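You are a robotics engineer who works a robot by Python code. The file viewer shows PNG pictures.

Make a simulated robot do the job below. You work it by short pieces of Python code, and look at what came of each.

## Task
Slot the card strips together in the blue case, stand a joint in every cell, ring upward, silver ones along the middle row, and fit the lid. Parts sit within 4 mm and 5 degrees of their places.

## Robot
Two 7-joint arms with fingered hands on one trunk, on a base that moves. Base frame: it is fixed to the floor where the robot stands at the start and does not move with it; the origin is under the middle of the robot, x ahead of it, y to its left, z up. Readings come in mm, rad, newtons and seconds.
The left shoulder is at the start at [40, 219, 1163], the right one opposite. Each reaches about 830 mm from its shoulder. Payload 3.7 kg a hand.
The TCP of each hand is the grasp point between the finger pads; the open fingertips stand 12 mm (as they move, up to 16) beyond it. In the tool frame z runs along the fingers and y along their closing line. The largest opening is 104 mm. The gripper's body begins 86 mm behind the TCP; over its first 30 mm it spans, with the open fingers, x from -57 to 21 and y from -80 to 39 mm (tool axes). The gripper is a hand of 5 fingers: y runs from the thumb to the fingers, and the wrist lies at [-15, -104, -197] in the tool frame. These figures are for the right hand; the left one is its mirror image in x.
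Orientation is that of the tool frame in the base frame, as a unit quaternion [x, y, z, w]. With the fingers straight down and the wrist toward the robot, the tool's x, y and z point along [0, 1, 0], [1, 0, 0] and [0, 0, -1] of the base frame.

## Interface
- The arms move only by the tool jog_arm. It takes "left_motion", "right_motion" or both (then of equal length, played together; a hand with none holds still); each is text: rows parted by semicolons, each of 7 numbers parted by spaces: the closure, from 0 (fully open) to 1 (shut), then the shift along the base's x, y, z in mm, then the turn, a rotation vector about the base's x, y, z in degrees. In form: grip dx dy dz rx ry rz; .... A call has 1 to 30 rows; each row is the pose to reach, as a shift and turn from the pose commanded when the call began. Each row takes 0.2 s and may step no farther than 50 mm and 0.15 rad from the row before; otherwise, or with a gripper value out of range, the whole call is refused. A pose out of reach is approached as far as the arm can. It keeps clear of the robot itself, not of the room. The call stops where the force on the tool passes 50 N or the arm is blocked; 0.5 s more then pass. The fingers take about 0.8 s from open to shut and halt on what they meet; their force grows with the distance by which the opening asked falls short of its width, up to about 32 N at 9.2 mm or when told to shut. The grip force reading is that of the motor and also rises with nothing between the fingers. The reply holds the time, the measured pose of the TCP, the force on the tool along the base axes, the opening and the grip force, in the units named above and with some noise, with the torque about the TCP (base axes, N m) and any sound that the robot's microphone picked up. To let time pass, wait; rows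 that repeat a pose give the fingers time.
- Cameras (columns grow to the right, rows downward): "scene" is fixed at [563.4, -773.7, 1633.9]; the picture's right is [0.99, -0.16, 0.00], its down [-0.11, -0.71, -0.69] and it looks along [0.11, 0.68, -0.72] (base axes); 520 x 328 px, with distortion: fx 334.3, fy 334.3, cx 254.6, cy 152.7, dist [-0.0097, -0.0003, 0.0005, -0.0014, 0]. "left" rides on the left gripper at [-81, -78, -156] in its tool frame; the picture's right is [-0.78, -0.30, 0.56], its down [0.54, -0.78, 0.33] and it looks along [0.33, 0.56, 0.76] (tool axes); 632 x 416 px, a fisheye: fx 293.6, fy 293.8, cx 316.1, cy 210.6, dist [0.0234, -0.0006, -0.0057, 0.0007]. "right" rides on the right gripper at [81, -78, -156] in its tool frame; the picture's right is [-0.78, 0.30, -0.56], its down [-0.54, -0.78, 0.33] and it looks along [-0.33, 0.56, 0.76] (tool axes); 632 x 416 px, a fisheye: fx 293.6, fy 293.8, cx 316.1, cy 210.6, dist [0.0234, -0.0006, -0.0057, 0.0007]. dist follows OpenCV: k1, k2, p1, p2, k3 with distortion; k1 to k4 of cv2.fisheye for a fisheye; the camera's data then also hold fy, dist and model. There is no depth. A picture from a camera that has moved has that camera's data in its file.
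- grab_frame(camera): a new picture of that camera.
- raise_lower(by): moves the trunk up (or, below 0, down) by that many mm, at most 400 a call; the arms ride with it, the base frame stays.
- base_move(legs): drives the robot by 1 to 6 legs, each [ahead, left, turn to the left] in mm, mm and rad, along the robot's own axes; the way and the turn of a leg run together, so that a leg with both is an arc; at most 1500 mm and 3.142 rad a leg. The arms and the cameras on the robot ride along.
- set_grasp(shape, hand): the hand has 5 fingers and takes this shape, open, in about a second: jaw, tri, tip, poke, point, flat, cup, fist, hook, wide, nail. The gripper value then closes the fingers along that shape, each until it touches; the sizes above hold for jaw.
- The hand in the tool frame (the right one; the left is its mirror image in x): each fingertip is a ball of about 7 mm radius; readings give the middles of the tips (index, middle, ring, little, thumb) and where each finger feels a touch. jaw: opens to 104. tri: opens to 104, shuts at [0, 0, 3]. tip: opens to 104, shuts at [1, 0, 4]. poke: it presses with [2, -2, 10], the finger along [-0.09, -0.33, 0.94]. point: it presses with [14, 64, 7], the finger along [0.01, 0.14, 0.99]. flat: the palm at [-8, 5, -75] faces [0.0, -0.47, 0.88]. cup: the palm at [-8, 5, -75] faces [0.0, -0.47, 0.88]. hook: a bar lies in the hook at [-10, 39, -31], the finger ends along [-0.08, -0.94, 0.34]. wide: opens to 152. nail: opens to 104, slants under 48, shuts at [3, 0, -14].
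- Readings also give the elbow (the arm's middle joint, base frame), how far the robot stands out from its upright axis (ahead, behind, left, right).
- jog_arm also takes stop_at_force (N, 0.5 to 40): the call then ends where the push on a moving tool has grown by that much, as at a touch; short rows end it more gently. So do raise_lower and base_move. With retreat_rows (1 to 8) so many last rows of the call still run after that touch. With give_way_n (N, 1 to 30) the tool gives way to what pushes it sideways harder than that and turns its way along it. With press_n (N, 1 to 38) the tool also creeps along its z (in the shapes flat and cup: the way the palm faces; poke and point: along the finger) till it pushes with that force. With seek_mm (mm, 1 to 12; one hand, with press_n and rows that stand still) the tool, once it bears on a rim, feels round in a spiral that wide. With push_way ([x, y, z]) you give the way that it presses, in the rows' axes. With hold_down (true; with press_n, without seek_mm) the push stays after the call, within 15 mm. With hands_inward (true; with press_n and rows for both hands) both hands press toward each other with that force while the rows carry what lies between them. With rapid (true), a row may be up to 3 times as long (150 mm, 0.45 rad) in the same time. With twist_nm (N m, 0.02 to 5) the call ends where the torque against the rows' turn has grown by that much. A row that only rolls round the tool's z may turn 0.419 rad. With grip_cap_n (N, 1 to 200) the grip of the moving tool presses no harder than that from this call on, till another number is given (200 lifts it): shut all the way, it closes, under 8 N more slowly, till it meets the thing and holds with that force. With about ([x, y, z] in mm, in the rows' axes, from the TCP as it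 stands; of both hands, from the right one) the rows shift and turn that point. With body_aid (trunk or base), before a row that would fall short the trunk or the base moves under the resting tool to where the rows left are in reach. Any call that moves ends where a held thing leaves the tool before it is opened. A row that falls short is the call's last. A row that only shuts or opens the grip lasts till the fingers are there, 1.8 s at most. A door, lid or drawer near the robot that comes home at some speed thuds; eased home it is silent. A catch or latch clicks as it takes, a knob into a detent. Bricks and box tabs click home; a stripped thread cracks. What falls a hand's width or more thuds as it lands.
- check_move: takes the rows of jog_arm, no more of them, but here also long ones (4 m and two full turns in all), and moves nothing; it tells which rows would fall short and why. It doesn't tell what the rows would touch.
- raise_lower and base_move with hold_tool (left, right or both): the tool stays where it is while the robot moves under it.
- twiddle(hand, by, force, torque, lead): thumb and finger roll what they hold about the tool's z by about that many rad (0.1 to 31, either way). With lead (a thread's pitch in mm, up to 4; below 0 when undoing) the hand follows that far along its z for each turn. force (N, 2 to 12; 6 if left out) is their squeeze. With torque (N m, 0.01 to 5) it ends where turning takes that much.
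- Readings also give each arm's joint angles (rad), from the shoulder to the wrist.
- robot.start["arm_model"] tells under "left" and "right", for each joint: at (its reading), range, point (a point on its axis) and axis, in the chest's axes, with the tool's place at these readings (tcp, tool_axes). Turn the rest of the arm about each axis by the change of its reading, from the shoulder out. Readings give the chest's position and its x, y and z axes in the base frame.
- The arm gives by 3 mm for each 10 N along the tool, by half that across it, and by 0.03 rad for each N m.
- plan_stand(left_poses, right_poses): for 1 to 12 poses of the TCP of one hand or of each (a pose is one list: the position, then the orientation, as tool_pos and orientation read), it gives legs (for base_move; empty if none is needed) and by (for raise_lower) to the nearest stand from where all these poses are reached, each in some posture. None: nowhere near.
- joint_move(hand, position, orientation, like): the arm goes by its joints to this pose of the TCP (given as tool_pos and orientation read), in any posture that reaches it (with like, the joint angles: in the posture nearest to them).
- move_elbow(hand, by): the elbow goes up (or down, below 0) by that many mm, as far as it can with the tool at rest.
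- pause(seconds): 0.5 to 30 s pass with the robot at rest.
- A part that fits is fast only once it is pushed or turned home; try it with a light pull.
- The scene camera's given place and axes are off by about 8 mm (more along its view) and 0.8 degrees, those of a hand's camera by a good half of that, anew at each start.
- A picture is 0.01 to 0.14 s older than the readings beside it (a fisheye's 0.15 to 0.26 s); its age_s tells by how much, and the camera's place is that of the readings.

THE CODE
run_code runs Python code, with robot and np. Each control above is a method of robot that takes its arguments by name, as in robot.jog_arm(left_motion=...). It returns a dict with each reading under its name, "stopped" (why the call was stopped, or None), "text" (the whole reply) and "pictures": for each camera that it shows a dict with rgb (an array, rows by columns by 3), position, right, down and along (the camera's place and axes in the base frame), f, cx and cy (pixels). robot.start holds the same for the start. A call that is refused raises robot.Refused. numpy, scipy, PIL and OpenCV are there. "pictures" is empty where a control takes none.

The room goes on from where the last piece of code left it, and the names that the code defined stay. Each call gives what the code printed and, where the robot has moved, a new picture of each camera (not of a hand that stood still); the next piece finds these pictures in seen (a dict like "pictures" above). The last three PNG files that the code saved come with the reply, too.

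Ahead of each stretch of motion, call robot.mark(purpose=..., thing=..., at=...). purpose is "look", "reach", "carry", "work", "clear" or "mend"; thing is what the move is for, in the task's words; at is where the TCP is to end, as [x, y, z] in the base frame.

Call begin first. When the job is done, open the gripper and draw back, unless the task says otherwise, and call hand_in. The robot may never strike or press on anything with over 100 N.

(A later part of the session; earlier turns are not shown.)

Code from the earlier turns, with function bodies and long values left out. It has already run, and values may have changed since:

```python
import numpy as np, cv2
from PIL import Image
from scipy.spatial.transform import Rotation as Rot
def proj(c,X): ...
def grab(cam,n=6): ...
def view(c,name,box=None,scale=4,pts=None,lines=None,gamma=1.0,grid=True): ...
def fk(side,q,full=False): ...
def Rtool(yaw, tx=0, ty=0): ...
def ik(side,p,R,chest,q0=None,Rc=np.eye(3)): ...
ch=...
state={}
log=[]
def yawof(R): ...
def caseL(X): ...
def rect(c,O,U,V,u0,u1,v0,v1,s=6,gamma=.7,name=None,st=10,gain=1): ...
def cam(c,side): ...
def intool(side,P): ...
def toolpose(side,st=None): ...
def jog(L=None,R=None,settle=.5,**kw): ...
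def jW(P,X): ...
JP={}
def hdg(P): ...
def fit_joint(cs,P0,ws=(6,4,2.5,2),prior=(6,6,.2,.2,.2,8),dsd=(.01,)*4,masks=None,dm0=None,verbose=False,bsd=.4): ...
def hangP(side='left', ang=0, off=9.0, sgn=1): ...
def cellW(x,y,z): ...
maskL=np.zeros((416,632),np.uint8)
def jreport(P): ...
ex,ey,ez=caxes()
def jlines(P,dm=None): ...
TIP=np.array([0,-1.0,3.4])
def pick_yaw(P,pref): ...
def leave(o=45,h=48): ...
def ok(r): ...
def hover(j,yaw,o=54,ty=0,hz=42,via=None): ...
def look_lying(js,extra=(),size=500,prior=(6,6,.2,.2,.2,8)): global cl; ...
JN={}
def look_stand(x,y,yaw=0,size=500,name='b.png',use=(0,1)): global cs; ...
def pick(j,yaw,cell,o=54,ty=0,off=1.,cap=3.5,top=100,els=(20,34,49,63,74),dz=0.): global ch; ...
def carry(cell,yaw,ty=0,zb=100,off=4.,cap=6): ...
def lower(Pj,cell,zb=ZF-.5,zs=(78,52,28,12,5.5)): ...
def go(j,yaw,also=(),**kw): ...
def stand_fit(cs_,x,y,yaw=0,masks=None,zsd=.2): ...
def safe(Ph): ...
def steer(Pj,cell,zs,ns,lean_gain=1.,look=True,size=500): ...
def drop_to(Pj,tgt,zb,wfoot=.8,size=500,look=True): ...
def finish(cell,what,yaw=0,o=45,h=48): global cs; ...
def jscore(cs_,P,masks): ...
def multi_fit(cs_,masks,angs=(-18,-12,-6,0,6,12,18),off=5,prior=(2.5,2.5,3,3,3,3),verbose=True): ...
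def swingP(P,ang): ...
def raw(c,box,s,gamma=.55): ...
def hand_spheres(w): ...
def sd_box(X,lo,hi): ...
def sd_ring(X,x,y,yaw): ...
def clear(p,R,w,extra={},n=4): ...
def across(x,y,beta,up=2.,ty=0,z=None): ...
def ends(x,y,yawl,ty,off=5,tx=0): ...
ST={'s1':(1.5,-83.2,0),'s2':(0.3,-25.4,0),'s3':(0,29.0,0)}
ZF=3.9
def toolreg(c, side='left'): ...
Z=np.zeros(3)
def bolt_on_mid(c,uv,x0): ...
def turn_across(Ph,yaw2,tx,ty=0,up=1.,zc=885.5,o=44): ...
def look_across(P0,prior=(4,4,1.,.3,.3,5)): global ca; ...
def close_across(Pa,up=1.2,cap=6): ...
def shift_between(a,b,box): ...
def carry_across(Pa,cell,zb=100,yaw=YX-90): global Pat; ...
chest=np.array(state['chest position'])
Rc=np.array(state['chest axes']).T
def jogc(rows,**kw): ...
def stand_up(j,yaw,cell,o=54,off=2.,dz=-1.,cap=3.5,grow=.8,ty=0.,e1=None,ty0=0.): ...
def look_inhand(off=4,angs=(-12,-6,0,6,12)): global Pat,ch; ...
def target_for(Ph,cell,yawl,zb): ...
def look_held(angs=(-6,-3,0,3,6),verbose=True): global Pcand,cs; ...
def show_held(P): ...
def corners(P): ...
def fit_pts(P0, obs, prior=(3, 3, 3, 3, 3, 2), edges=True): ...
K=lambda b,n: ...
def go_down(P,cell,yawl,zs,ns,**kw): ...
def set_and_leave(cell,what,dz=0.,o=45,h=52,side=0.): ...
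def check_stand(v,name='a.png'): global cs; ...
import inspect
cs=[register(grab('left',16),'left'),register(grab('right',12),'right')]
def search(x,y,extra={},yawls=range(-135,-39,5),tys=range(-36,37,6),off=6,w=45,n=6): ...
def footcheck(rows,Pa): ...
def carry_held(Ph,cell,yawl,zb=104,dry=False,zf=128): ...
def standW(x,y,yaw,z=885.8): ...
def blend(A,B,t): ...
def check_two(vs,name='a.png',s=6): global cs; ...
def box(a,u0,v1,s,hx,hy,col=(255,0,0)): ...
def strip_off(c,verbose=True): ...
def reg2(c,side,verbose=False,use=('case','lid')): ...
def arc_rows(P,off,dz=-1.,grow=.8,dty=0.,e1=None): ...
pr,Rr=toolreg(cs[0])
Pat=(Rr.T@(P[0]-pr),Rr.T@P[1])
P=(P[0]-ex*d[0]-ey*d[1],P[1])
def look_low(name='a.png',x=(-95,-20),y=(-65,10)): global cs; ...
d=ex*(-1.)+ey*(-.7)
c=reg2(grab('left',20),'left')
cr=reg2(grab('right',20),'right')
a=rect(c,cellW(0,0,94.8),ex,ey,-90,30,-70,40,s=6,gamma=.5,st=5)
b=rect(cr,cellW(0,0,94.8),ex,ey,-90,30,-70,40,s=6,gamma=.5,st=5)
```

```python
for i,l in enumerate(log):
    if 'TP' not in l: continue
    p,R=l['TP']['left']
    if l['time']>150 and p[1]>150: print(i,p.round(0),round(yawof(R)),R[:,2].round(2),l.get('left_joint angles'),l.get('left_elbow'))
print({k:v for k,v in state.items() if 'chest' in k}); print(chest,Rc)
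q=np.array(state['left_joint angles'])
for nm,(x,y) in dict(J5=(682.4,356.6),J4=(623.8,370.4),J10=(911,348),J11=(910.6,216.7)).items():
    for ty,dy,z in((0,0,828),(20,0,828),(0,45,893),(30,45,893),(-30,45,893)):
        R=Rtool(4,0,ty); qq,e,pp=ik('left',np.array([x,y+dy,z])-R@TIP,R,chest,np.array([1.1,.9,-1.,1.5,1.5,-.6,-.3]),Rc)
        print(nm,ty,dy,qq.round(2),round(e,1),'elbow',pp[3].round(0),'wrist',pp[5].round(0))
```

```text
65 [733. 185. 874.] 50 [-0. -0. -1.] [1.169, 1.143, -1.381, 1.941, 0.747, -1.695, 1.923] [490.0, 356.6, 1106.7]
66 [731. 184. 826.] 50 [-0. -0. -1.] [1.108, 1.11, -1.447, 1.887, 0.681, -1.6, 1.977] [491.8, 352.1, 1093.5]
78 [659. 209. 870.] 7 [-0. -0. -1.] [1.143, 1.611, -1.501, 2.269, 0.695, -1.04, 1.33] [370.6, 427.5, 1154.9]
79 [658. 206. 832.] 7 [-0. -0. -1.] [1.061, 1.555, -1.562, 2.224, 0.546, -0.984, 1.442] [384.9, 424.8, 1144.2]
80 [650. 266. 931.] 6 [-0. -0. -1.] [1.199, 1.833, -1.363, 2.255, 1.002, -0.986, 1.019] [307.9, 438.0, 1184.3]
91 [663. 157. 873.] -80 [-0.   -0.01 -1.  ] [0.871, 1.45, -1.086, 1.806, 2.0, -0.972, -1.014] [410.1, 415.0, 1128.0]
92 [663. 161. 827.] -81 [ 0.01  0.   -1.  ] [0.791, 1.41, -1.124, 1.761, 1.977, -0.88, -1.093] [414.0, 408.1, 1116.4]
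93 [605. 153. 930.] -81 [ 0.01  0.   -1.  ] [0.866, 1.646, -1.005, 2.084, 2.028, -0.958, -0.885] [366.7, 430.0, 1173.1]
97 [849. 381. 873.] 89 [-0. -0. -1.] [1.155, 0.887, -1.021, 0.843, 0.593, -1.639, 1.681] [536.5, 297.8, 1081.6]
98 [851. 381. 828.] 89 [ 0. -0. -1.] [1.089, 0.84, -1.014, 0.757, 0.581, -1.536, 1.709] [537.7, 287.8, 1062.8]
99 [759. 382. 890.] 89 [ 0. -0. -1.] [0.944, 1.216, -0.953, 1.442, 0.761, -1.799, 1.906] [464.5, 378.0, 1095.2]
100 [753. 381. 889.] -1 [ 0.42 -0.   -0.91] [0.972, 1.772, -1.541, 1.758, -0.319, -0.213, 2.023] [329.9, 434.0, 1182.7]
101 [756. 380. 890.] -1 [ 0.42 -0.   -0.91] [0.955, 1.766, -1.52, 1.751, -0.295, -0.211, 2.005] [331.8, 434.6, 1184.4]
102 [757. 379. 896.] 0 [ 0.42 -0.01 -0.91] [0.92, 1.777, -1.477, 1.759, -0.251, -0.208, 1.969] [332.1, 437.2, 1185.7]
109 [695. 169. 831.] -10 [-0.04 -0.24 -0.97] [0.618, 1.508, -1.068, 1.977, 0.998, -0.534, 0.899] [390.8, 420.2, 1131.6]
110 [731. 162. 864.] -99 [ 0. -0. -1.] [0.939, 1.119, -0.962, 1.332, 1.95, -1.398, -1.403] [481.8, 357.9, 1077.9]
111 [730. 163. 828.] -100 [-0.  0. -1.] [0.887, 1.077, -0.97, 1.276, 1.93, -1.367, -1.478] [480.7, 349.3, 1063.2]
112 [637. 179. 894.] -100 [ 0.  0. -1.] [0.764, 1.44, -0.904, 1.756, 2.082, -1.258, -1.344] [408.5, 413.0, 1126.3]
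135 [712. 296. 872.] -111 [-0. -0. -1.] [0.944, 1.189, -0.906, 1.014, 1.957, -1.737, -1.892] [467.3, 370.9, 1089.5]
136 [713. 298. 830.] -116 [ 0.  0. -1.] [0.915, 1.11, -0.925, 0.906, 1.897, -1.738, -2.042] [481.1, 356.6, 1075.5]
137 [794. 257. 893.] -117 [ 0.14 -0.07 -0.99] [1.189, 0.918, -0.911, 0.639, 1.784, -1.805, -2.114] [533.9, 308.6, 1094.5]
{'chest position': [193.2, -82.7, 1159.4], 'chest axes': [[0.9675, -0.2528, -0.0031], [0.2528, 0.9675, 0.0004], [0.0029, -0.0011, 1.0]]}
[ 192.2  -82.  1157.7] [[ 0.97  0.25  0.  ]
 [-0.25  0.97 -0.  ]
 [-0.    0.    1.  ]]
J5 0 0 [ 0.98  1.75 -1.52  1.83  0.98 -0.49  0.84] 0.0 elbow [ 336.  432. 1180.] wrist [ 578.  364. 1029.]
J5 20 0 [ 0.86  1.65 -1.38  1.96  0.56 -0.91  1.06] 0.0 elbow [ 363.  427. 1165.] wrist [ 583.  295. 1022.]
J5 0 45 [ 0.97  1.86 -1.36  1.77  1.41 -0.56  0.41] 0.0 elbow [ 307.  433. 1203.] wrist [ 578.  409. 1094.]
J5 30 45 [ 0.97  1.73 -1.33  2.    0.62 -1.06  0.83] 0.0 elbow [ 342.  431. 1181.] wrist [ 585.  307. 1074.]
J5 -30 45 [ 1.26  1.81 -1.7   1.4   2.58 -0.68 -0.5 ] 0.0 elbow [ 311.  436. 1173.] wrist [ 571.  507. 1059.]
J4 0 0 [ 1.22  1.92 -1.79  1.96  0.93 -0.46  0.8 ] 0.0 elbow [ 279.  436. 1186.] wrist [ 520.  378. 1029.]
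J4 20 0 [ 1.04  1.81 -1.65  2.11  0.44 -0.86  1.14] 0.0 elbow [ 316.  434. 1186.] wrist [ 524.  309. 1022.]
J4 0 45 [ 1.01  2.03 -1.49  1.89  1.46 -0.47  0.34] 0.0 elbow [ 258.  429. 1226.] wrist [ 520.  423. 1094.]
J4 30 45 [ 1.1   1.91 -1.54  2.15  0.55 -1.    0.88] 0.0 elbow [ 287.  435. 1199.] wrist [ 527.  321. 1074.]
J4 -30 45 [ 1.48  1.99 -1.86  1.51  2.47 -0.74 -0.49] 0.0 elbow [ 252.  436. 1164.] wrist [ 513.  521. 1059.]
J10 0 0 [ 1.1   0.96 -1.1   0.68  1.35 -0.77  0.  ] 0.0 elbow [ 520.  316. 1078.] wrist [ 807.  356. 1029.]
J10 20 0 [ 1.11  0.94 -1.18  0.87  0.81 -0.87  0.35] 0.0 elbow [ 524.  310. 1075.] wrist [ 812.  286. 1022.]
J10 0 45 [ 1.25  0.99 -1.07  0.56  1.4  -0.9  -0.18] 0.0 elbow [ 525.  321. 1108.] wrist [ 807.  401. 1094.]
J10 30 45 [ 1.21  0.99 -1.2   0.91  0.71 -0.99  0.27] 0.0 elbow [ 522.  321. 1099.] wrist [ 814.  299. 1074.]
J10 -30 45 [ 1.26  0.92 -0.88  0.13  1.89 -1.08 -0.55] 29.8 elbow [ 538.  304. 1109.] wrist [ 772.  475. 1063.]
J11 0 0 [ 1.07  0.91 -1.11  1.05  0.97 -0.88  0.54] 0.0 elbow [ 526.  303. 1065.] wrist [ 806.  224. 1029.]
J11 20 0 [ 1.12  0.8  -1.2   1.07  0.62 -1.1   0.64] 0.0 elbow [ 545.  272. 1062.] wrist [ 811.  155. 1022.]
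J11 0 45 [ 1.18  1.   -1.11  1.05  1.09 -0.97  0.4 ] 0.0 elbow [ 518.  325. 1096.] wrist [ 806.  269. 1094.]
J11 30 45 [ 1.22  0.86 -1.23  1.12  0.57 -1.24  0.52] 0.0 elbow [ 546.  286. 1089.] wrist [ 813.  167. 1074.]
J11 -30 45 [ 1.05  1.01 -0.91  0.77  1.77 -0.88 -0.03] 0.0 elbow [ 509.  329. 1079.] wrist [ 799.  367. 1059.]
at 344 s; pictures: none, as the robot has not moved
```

```python
ST['s2']=(-.4,-25.2,0); ST['s3']=(-.3,28.6,0); ST['s4']=(-1.8,81,0); ST['c1']=(54.3,-82.8,0)
print('A'); o=search(-55,-82.5,yawls=range(-70,-19,5),tys=range(-42,-9,4),off=4,w=44,n=5)
print('A other diag'); o=search(-55,-82.5,yawls=range(-160,-109,5),tys=range(-42,43,6),off=4,w=44,n=2)
print('B'); o=search(55,82.5,yawls=range(-70,-19,5),tys=range(10,43,4),off=4,w=44,n=5)
print('C'); o=search(-55,82.5,extra={'n':(-55,29,90)},yawls=range(20,71,5),tys=range(10,43,4),off=4,w=44,n=5)
print('C2'); o=search(-55,82.5,extra={'n':(-55,29,90)},yawls=range(-160,-109,5),tys=range(-42,-9,4),off=4,w=44,n=3)
```

```text
A
(1.3, -40, -34, [(1.3, 'rib-y-1', 'index0'), (1.6, 'wall-x', 'thumb0'), (2.4, 's1', 'index0')])
(0.9, -40, -38, [(0.9, 's2', 'little1'), (1.3, 'rib-y-1', 'index0'), (1.5, 's1', 'index0')])
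(0.8, -40, -30, [(0.8, 'wall-x', 'thumb0'), (1.3, 'rib-y-1', 'index0'), (3.3, 's1', 'index0')])
(-0.1, -40, -26, [(-0.1, 'wall-x', 'thumb0'), (1.3, 'rib-y-1', 'index0'), (3.8, 'wall-y', 'index0')])
(-0.2, -45, -38, [(-0.2, 'rib-y-1', 'index0'), (1.4, 's1', 'mid1'), (2.0, 'b3', 'thumb0')])
A other diag
(-4.8, -135, -6, [(-4.8, 'wall-x', 'index1'), (-4.2, 'wall-y', 'index1'), (8.6, 'b3', 'thumb0')])
(-4.8, -130, 0, [(-4.8, 'wall-y', 'index1'), (-4.5, 'wall-x', 'index1'), (5.6, 'b3', 'thumb0')])
B
(0.2, -40, 18, [(0.2, 'rib+y1', 'thumb0'), (0.4, 'wall+x', 'index0'), (3.0, 'wall+y', 'thumb0')])
(0.2, -40, 22, [(0.2, 'rib+y1', 'thumb0'), (1.1, 'wall+x', 'index0'), (4.1, 's4', 'thumb0')])
(0.2, -40, 26, [(0.2, 'rib+y1', 'thumb0'), (1.6, 'wall+x', 'index0'), (3.2, 's4', 'thumb0')])
(0.2, -40, 30, [(0.2, 'rib+y1', 'thumb0'), (2.1, 's4', 'thumb0'), (2.2, 'wall+x', 'index0')])
(0.2, -40, 34, [(0.2, 'rib+y1', 'thumb0'), (1.1, 's4', 'thumb0'), (2.4, 'b1', 'index0')])
C
(-0.1, 40, 26, [(-0.1, 'wall-x', 'thumb0'), (0.6, 's4', 'index0'), (1.3, 'rib+y-1', 'index0')])
(-0.1, 40, 30, [(-0.1, 's4', 'index0'), (0.8, 'wall-x', 'thumb0'), (1.3, 'rib+y-1', 'index0')])
(-0.2, 45, 18, [(-0.2, 'rib+y-1', 'index0'), (0.7, 'wall-x', 'thumb0'), (2.5, 'wall+y', 'index0')])
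(-0.2, 45, 22, [(-0.2, 'rib+y-1', 'index0'), (1.7, 'wall-x', 'thumb0'), (3.1, 'wall+y', 'index0')])
(-0.2, 45, 26, [(-0.2, 'rib+y-1', 'index0'), (2.7, 'n', 'thumb0'), (2.7, 'wall-x', 'thumb0')])
C2
(-0.2, -140, -30, [(-0.2, 'wall-x', 'index1'), (0.2, 'rib+y-1', 'thumb0'), (0.2, 's4', 'thumb0')])
(-0.6, -140, -34, [(-0.6, 's4', 'thumb0'), (0.2, 'rib+y-1', 'thumb0'), (0.6, 'wall-x', 'index0')])
(-1.2, -135, -34, [(-1.2, 'rib+y-1', 'thumb0'), (-0.7, 's3', 'little1'), (2.0, 's4', 'thumb0')])
at 344 s; pictures: none, as the robot has not moved
```

```python
Rc_=np.array(state['chest axes']).T
def simq(rows,step=2):
    p,R=toolpose('left'); q=np.array(state['left_joint angles']); out=[]; ch_=np.array(state['chest position']); Rc_=np.array(state['chest axes']).T
    for g,d,w in rows:
        q,e,pp=ik('left',p+d,Rot.from_rotvec(np.radians(w)).as_matrix()@R,ch_,q,Rc_); out.append([*q[[3,4,5,6]],e,pp[5][1]])
    out=np.array(out); print('q4',out[:,0].round(2).min(),'q6 range',out[:,2].min().round(2),out[:,2].max().round(2),'err',out[:,4].max().round(1),'wrist y max',out[:,5].max().round(0),'end',q.round(2)); return out
print(JP[11][0],hdg(JP[11]),JP[10][0],hdg(JP[10]))
o=simq(hover(11,hdg(JP[11])-90,ty=0))
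if o[:,2].max()<-.45:
    go(11,hdg(JP[11])-90,ty=0); print(state['left_joint angles'])
```

```text
[910.57 216.75 825.99] 90.59753019942885 [910.83 347.65 826.74] 86.88266789006241
q4 1.1 q6 range -1.28 -0.97 err 0.0 wrist y max 230.0 end [ 1.09  0.93 -1.02  1.1   1.   -0.97  0.43]
left p [911.77 215.65 869.56] yaw 0.86 z-axis [0.002, 0.003, -1.0] F [-0.8, -0.4, -0.1] M [-0.05, -0.02, -0.02] open 53.9 gf 0.1 elbow [524.4, 313.2, 1074.5]
t 348.1 stopped: None {}
[(51, 0.25)] v [-2.14  0.04 -0.02  0.   -0.02 -0.83] bloom -0.48
11 [908.4 216.8 826. ] 89.8
[1.082, 0.941, -1.021, 1.124, 0.983, -0.977, 0.459]
at 348 s; pictures: scene, left, a.png
```

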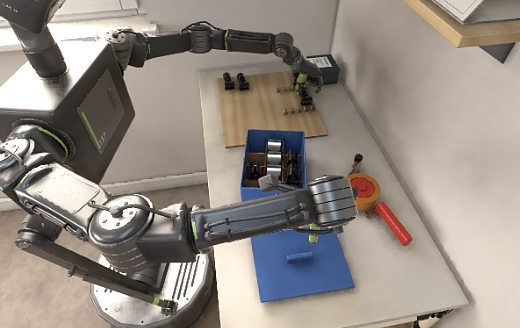

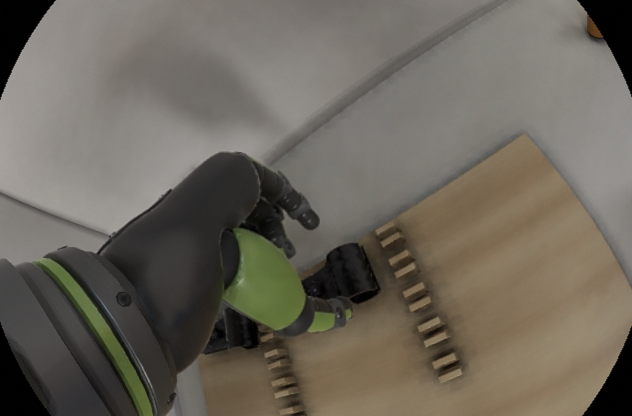

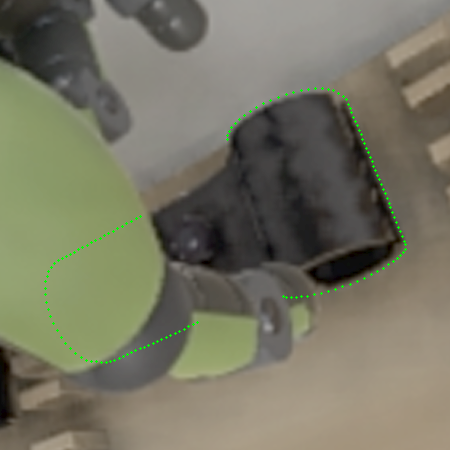

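```python
JP[11]=JN[11]
Ph=stand_up(11,hdg(JP[11])-90,(-55,-82.5),off=1.5,dz=-1.,ty=-34.,e1=55)
```

```text
left p [910.31 214.84 827.75] yaw -0.38 z-axis [-0.003, -0.005, -1.0] F [-0.2, 0.2, -0.1] M [0.02, -0.02, 0.03] open 34.9 gf 3.5 elbow [517.9, 309.8, 1059.6]
t 350.8 stopped: None {'left_touch': [[-0.5, 18.5, 4.2], None, None, None, [-0.1, -21.1, 3.8]]}
  joints [1.012, 0.915, -1.019, 1.065, 0.997, -0.881, 0.419]
left p [912.36 277.25 891.7 ] yaw -0.21 z-axis [-0.005, -0.558, -0.83] F [0.0, -0.6, 0.3] M [0.0, -0.01, -0.04] open 34.9 gf 4.2 elbow [525.7, 307.2, 1073.8]
t 353.3 stopped: None {'left_touch': [[0.1, 18.9, 3.9], None, None, None, [-0.2, -20.7, 2.8]]}
  joints [1.065, 0.897, -0.648, 0.504, 1.724, -1.068, -0.284]
[(-12, np.float64(-11.1), 35), (-6, np.float64(-6.0), 37), (0, np.float64(0.0), 35), (6, np.float64(6.0), 34), (12, np.float64(12.0), 35)]
pinch in joint frame [-4.3 -0.7  0.8] lean (swing, along closing) [-6.  -0.1] ring [912.1 275.7 884.5]
at 353 s; pictures: scene, left, c.png
```

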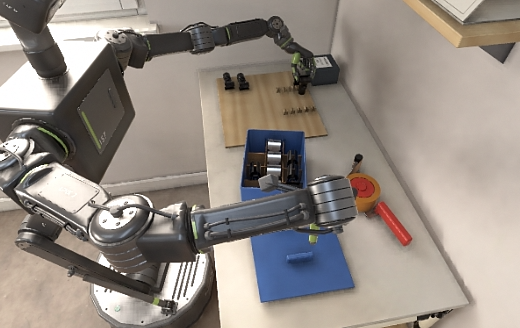

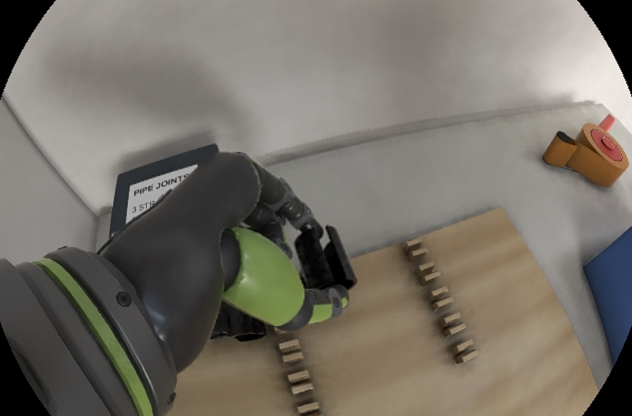

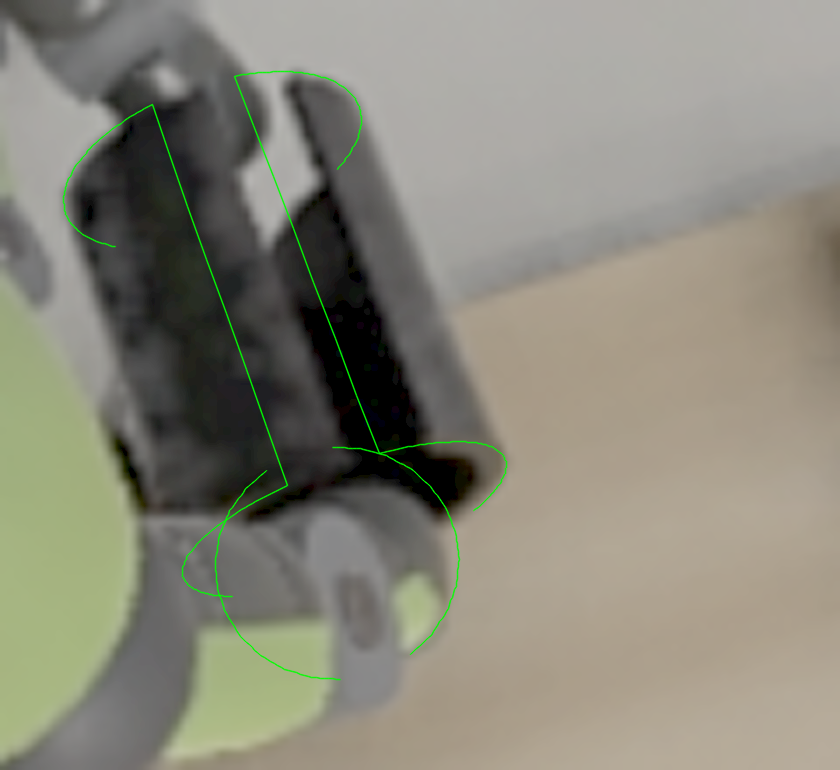

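```python
csn=cam(grab('scene',30),'scene')
def swing(P,an):
    p,R=toolpose('left'); Q=Rot.from_rotvec(R[:,1]*np.radians(an)).as_matrix(); return (P[0],Q@P[1])
ims=[]
for an in(12,16,20):
    P=swing(Ph,an); a=view(ch,'t.png',(285,215,365,305),6,gamma=.4,lines=jlines(P)[::2],grid=False)
    uv=proj(csn,P[0])[0]; b=view(csn,'t.png',(uv[0]-20,uv[1]-14,uv[0]+20,uv[1]+31),12,gamma=.5,lines=jlines(P),grid=False)
    ims.append(np.vstack([a,b[:,:480]]))
Image.fromarray(np.hstack(ims)).save('a.png'); import os; os.remove('t.png')
Image.fromarray(raw(csn,(270,55,340,125),12,.6)).save('b.png')
a=rect(ch,[0,0,825.],[1,0,0],[0,1,0],780,960,150,400,s=4,gamma=.5,name='c.png',st=20)
```

```text
at 353 s; pictures: a.png, b.png, c.png
```

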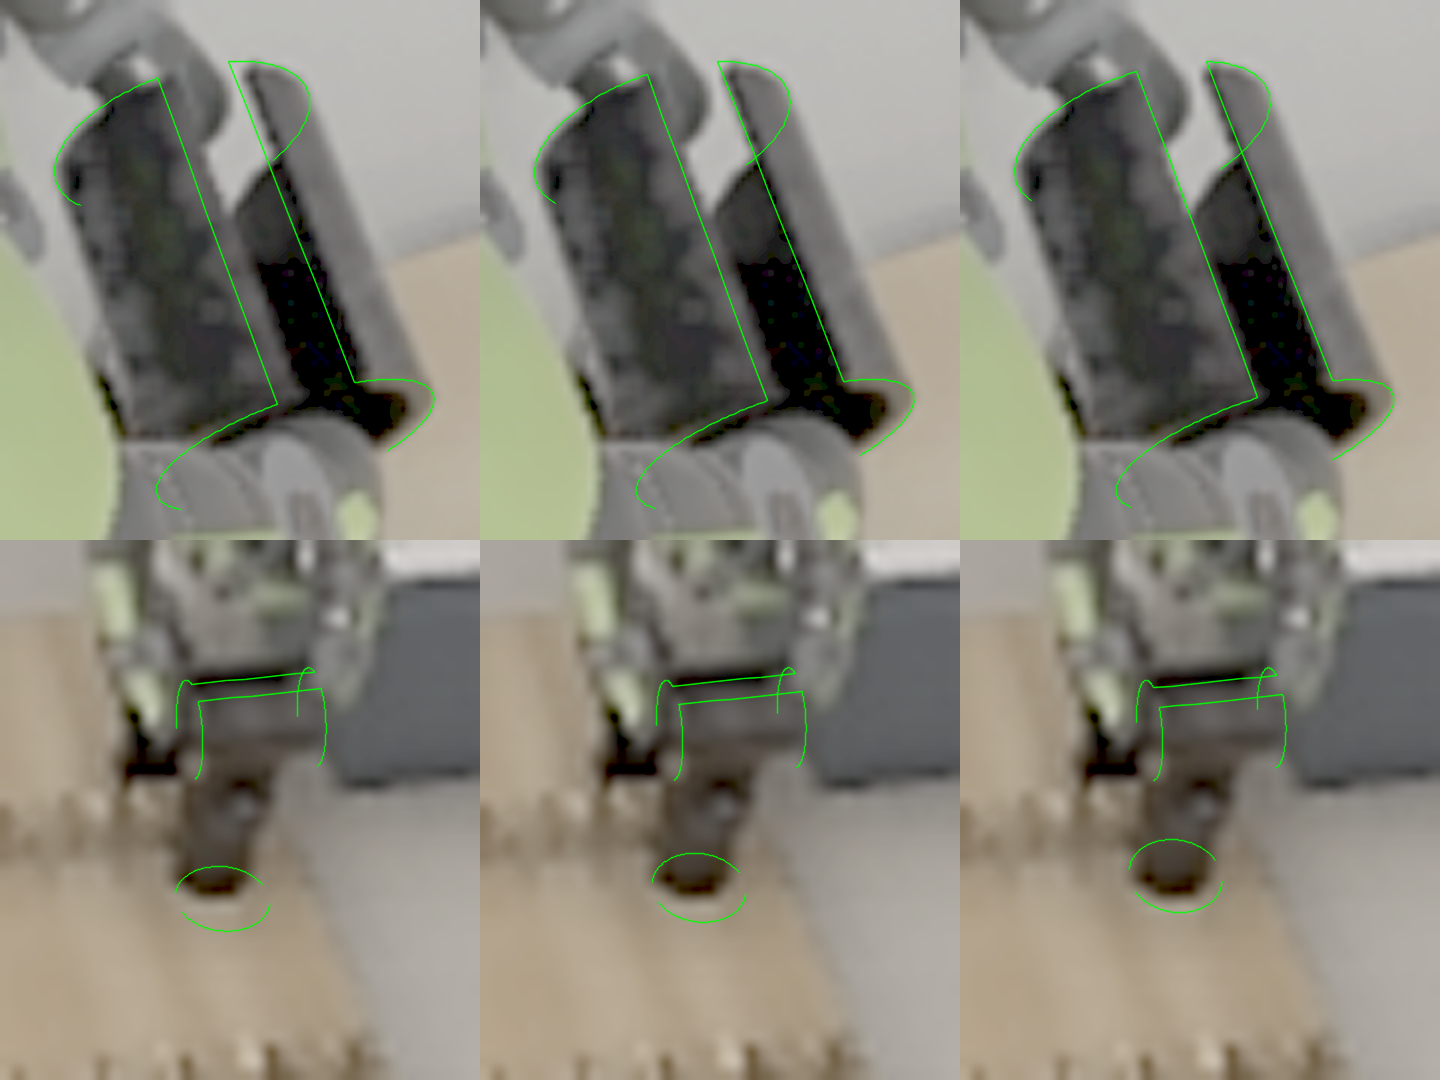

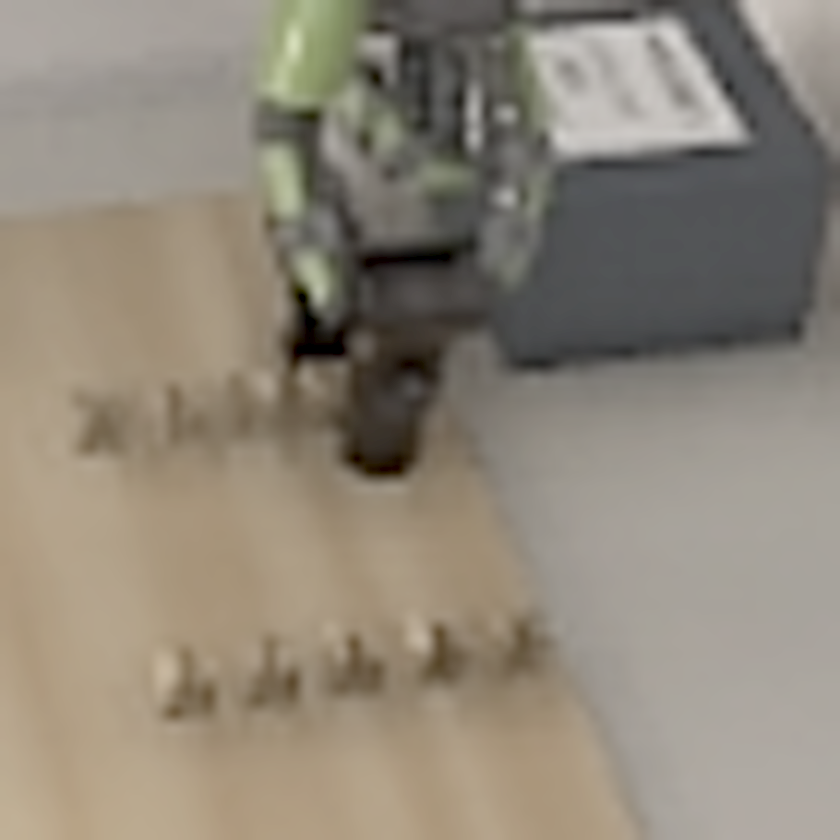

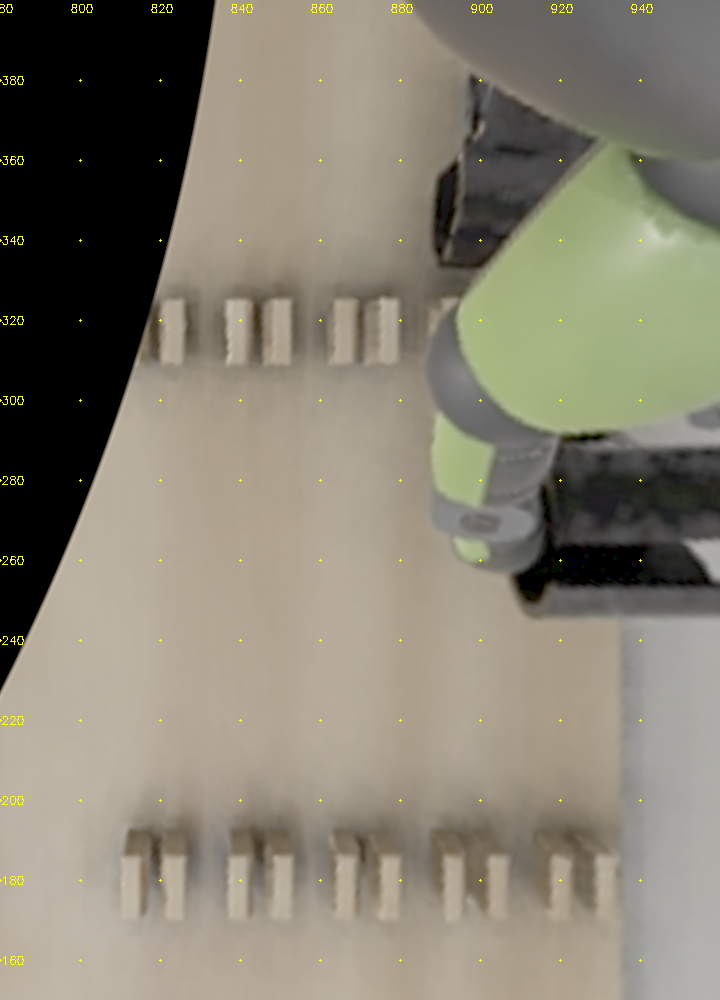

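```python
p,R=toolpose('left'); yv=R[:,1]; rows=[]
for d,th in(((0,-3,10),0),((-3,-12,30),2),((-10,-28,52),7),((-20,-46,70),12.5),((-26,-56,78),15)):
    Q=Rot.from_rotvec(yv*np.radians(th)).as_matrix(); rows.append((1.0,np.array(d,float)+R@TIP-Q@R@TIP,yv*th))
jogc(rows,settle=.7)
ch=cam(grab('left',16),'left'); csn=cam(grab('scene',30),'scene')
def show_swings(angs,off=4.):
    ims=[]
    for an in angs:
        P,dm=fit_joint([ch],hangP(ang=an,off=off),ws=(3,2,1.5),prior=(2,2,2,.3,.3,.3),masks=[maskL],bsd=.25); Pc[an]=P
        a=view(ch,'t.png',(285,215,365,305),6,gamma=.4,lines=jlines(P),grid=False)
        uv=proj(csn,P[0])[0]; b=view(csn,'t.png',(uv[0]-20,uv[1]-14,uv[0]+20,uv[1]+31),12,gamma=.5,lines=jlines(P),grid=False)
        ims.append(np.vstack([a,b[:,:480]]))
    Image.fromarray(np.hstack(ims)).save('a.png'); import os; os.remove('t.png')
Pc={}; show_swings((10,15,20))
```

```text
left p [882.86 221.02 970.96] yaw -0.39 z-axis [-0.001, -0.331, -0.944] F [-0.3, -0.3, -1.3] M [-0.01, -0.03, -0.02] open 34.9 gf 3.8 elbow [492.0, 355.2, 1102.1]
t 354.8 stopped: None {'left_touch': [[0.1, 19.2, 4.1], None, None, None, [0.9, -21.6, 2.8]]}
  joints [1.091, 1.117, -0.843, 1.222, 1.398, -1.056, 0.34]
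at 355 s; pictures: scene, left, a.png
```

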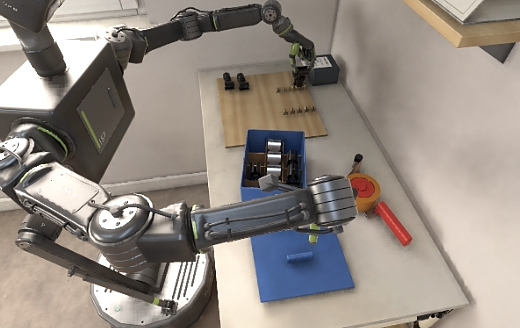

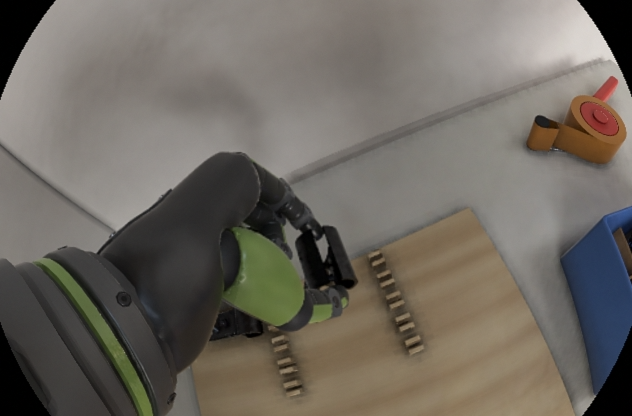

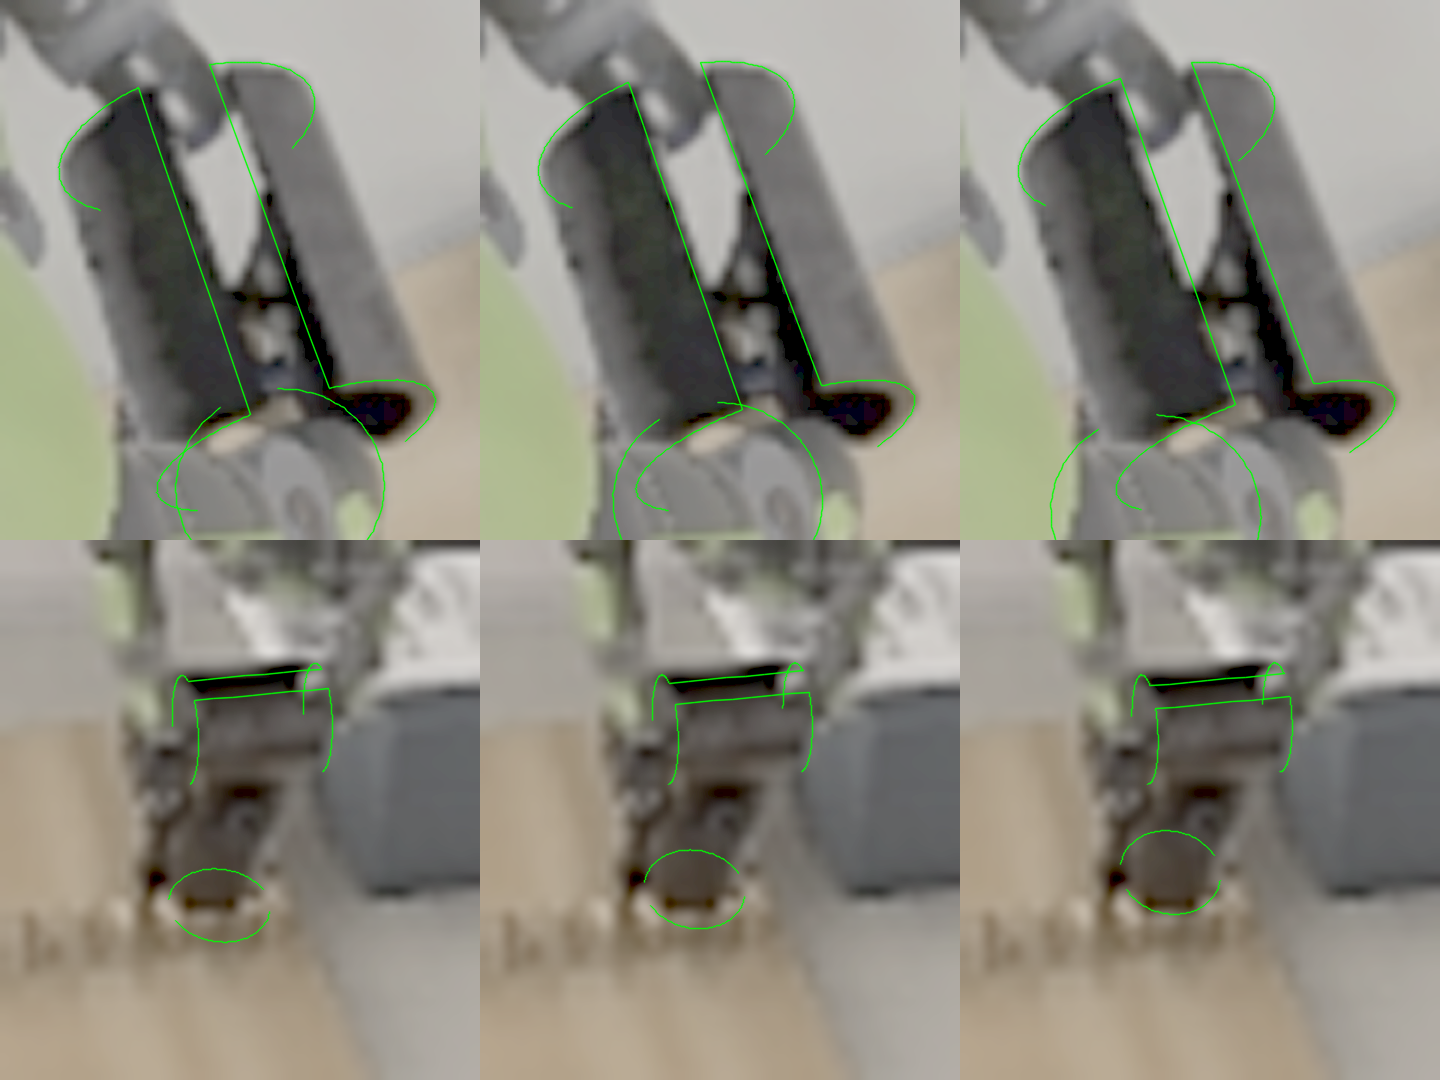

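```python
Ph=blend(Pc[15],Pc[20],.2); Pat=intool('left',Ph)
rows=carry_held(Ph,(-55,-82.5),-40,zb=116,dry=True); o=simq(rows)
if o[:,2].max()<-.45:
    robot.mark(purpose='carry',thing='black joint',at=[float(a) for a in target_for(Ph,(-55,-82.5),-40,ZF)[0][0]])
    P=carry_held(Ph,(-55,-82.5),-40,zb=116)
```

```text
rows 17 foot clearance (15.4, 'wall-y') hand [(3.0, 's1', 'index0'), (3.7, 'wall-x', 'thumb0'), (4.1, 's2', 'little1')]
q4 1.2 q6 range -1.18 -1.1 err 0.0 wrist y max 301.0 end [ 1.13  0.59 -0.97  1.74  1.53 -1.14  0.51]
rows 17 foot clearance (15.4, 'wall-y') hand [(3.0, 's1', 'index0'), (3.7, 'wall-x', 'thumb0'), (4.1, 's2', 'little1')]
left p [ 639.39 -195.79 1003.44] yaw -52.76 z-axis [-0.464, -0.35, -0.814] F [0.2, 0.1, -1.8] M [0.01, -0.01, 0.02] open 34.0 gf 5.8 elbow [570.3, 217.7, 1056.9]
t 359.3 stopped: None {'left_touch': [[1.0, 18.6, 4.6], None, None, None, [-0.6, -21.1, 2.8]]}
  joints [1.131, 0.599, -0.972, 1.756, 1.536, -1.133, 0.524]
as held:
ring [-55.7 -81.4 192. ] foot [-55.9 -81.5 116. ] foot lean x,y deg [-0.2 -0.1] ring axis deg -39.7
  pinch in joint frame [-4.3 -1.2  0.2]
[(93, -6, -6.3), (99, -3, -2.5), (105, 0, 0.2), (104, 3, 1.7), (95, 6, 4.8)]
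best:
ring [-55.7 -80.6 192.8] foot [-55.1 -81.3 116.8] foot lean x,y deg [ 0.5 -0.5] ring axis deg -40.0
  pinch in joint frame [-3.5 -0.6  0.7]
at 359 s; pictures: scene, left, a.png
```

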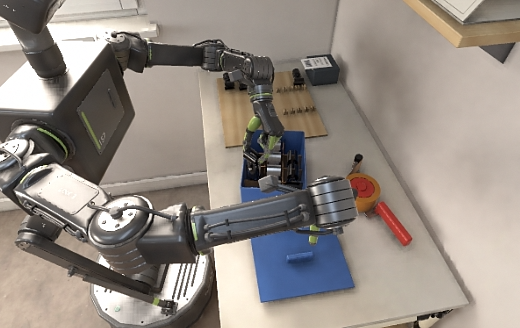

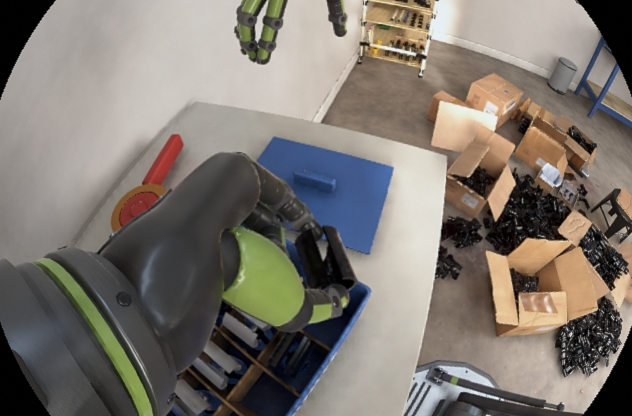

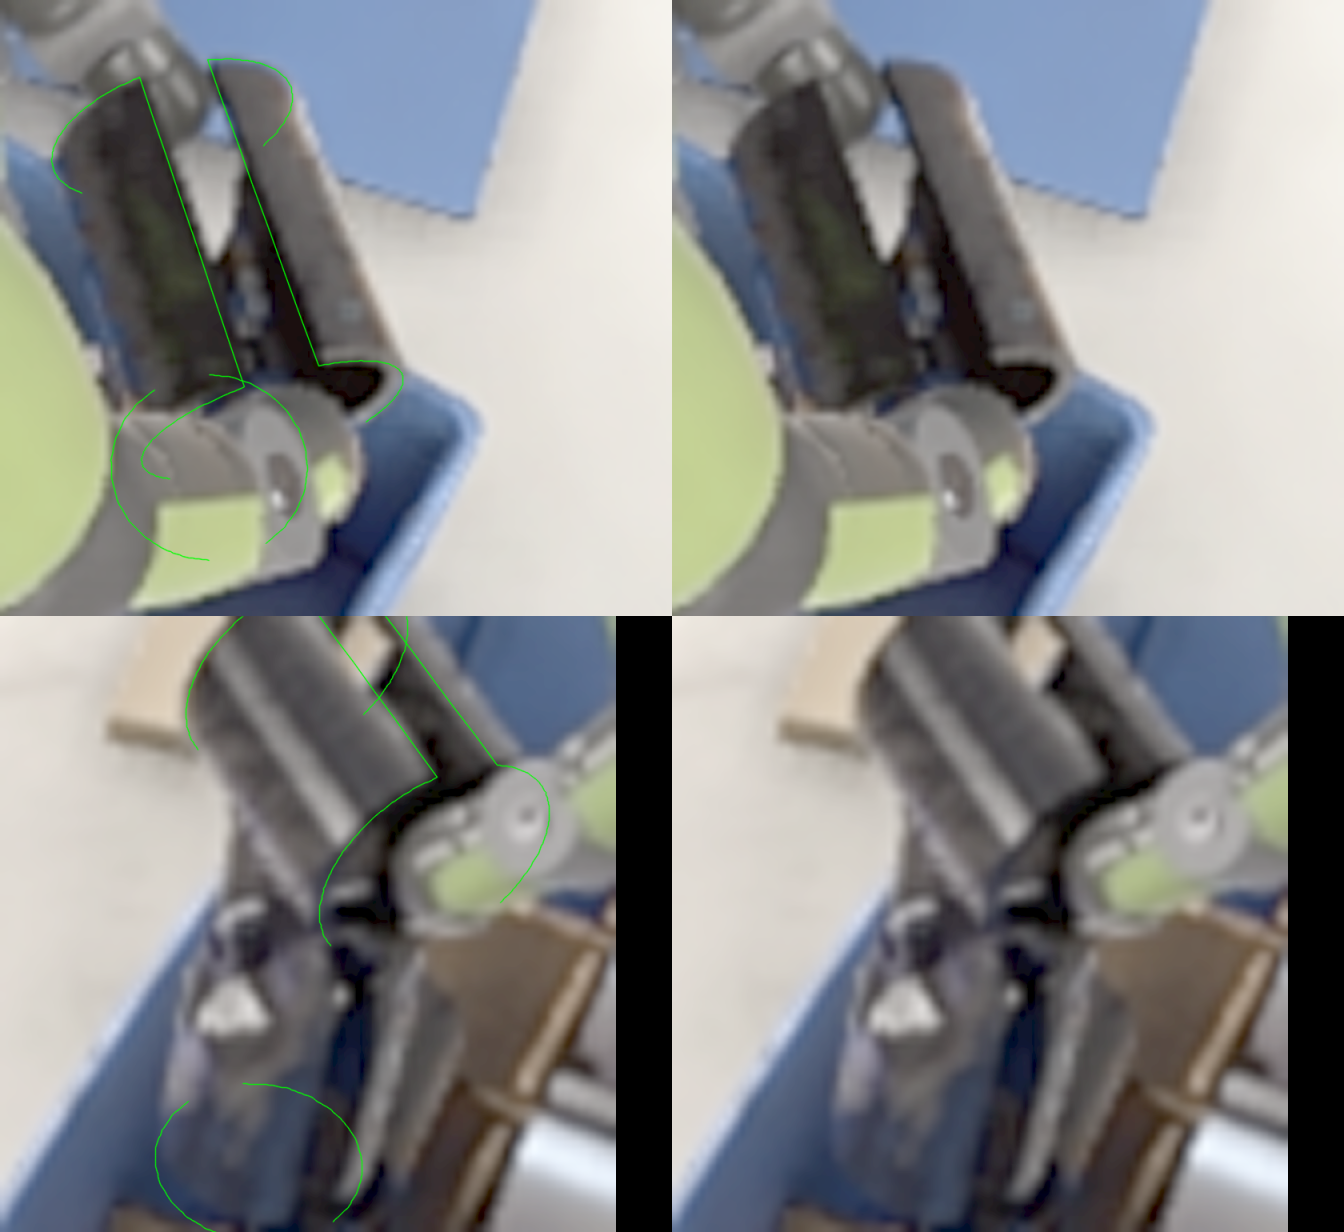

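```python
P=blend(Pcand[0],Pcand[3],.4)
pr,Rr=toolreg(cs[0]); Pat=(Rr.T@(P[0]-pr),Rr.T@P[1])
d=strip_off(cs[0],True); print(d,strip_off(cs[1],False)); 
go_down(P,(-55,-82.5),-40,(76,34),(2,2))
P0=look_low()
pr,Rr=toolreg(cs[0]); print(clear(pr,Rr,35,n=3))
Pf,dm=fit_joint(cs,P0,ws=(2,1.5),prior=(1.5,1.5,1,.7,.7,1.5),masks=[maskL,None],bsd=.25); jreport(Pf)
```

```text
strips x {-1: [-0.5, -0.9, -0.6, -0.5, -0.2], 0: [], 1: []}
  strips y {-1: [0.8, 1.0, 0.9], 0: [0.4, 0.4, 0.5, 0.2, 0.4, 0.2], 1: [-0.5, -0.6]}
[-0.5   0.38] [-0.5  0. ]
ball z at the end [-55.8 -82.6 113.6]
left p [ 642.54 -199.16  922.41] yaw -52.91 z-axis [-0.471, -0.34, -0.814] F [0.8, -0.4, -1.6] M [-0.01, -0.04, -0.02] open 34.0 gf 6.0 elbow [549.6, 215.9, 1017.2]
t 360.5 stopped: None {'left_touch': [[0.9, 19.4, 3.9], None, None, None, [-0.3, -20.9, 3.0]]}
  joints [0.984, 0.581, -1.021, 1.693, 1.464, -1.025, 0.41]
strip offset left [0.1 0.4]
strip offset right [-0.8  0. ]
ring [-52.9 -83.5 111.7] foot [-52.7 -82.8  35.7] foot lean x,y deg [0.2 0.6] ring axis deg -40.2
  pinch in joint frame [-3.6 -0.1 -0.3]
ball mid [[-53.3 -83.9 115.5]] reading [[-52.8 -83.3 115.3]]
[(8.2, 'wall-x', 'thumb0'), (8.6, 'wall-y', 'index0'), (21.9, 's1', 'index0')]
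ring [-53.  -83.7 112.1] foot [-52.8 -83.   36.1] foot lean x,y deg [0.2 0.6] ring axis deg -40.1
  pinch in joint frame [-3.2 -0.2 -0.5]
at 360 s; pictures: scene, left, a.png
```

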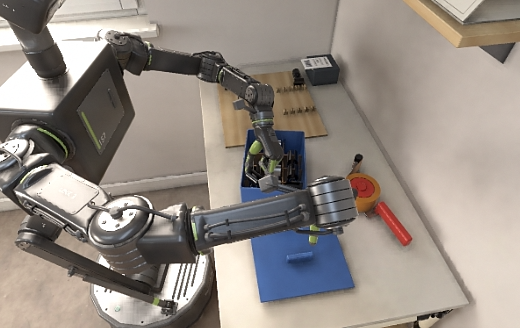

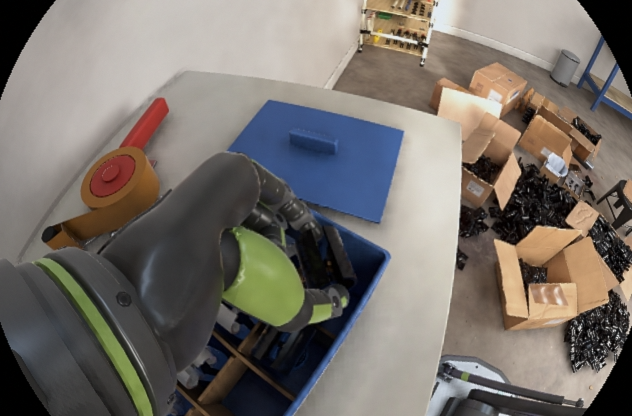

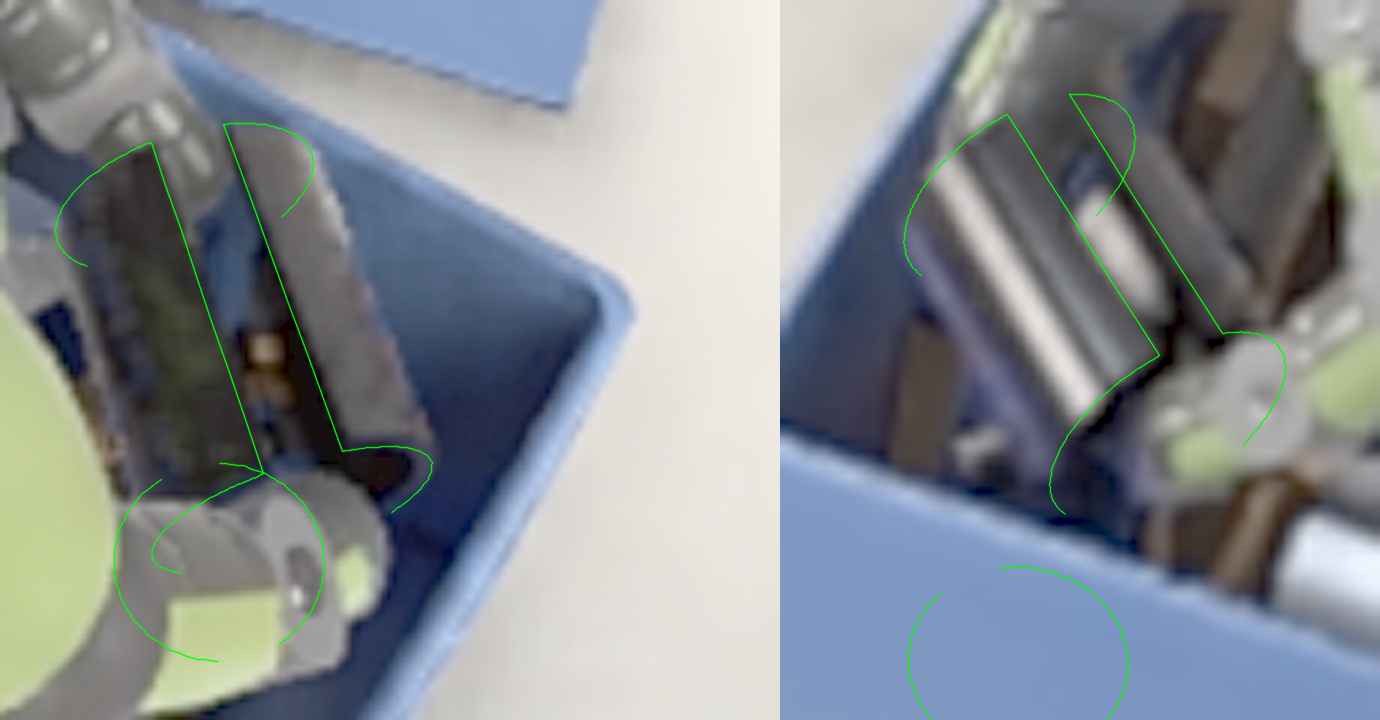

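```python
d=ex*(-2.1)+ey*(.6)
r=jog([(1.0,d+[0,0,-8],Z),(1.0,d+[0,0,-20],Z),(1.0,d+[0,0,-29],Z),(1.0,d+[0,0,-33],Z)],stop_at_force=3.5,settle=.4)
P0=look_low()
pr,Rr=toolreg(cs[0]); print(clear(pr,Rr,35,n=3),clear(pr,Rr,43.5,n=4))
Pf,dm=fit_joint(cs,P0,ws=(2,1.5),prior=(1.5,1.5,1,.7,.7,1.5),masks=[maskL,None],bsd=.25); jreport(Pf)
```

```text
left p [ 640.81 -199.01  888.56] yaw -52.81 z-axis [-0.469, -0.342, -0.815] F [0.5, 0.4, 2.6] M [0.03, -0.09, -0.06] open 35.6 gf 5.9 elbow [547.0, 219.3, 1003.2]
t 362.3 stopped: None {'left_touch': [[-0.4, 18.8, 3.5], [15.4, 25.0, -22.9], None, [48.9, 7.7, -43.7], [0.5, -20.7, 3.2]]}
strip offset left [0.4 0.8]
strip offset right [-0.6 -0.4]
ring [-55.4 -82.7  79.6] foot [-55.  -81.9   3.6] foot lean x,y deg [0.3 0.7] ring axis deg -40.2
  pinch in joint frame [-1.9  1.2  0. ]
ball mid [[-55.8 -83.1  83.4]] reading [[-54.6 -83.5  81.4]]
[(2.3, 's1', 'mid1'), (3.5, 'rib-y-1', 'index0'), (3.5, 's2', 'little1')] [(0.5, 'rib-y-1', 'index0'), (1.1, 'wall-x', 'thumb0'), (2.3, 's1', 'index0'), (3.5, 's2', 'little1')]
ring [-55.  -82.5  79.5] foot [-54.6 -81.6   3.5] foot lean x,y deg [0.3 0.7] ring axis deg -40.3
  pinch in joint frame [-1.9  1.   0.4]
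at 362 s; pictures: scene, left, a.png
```

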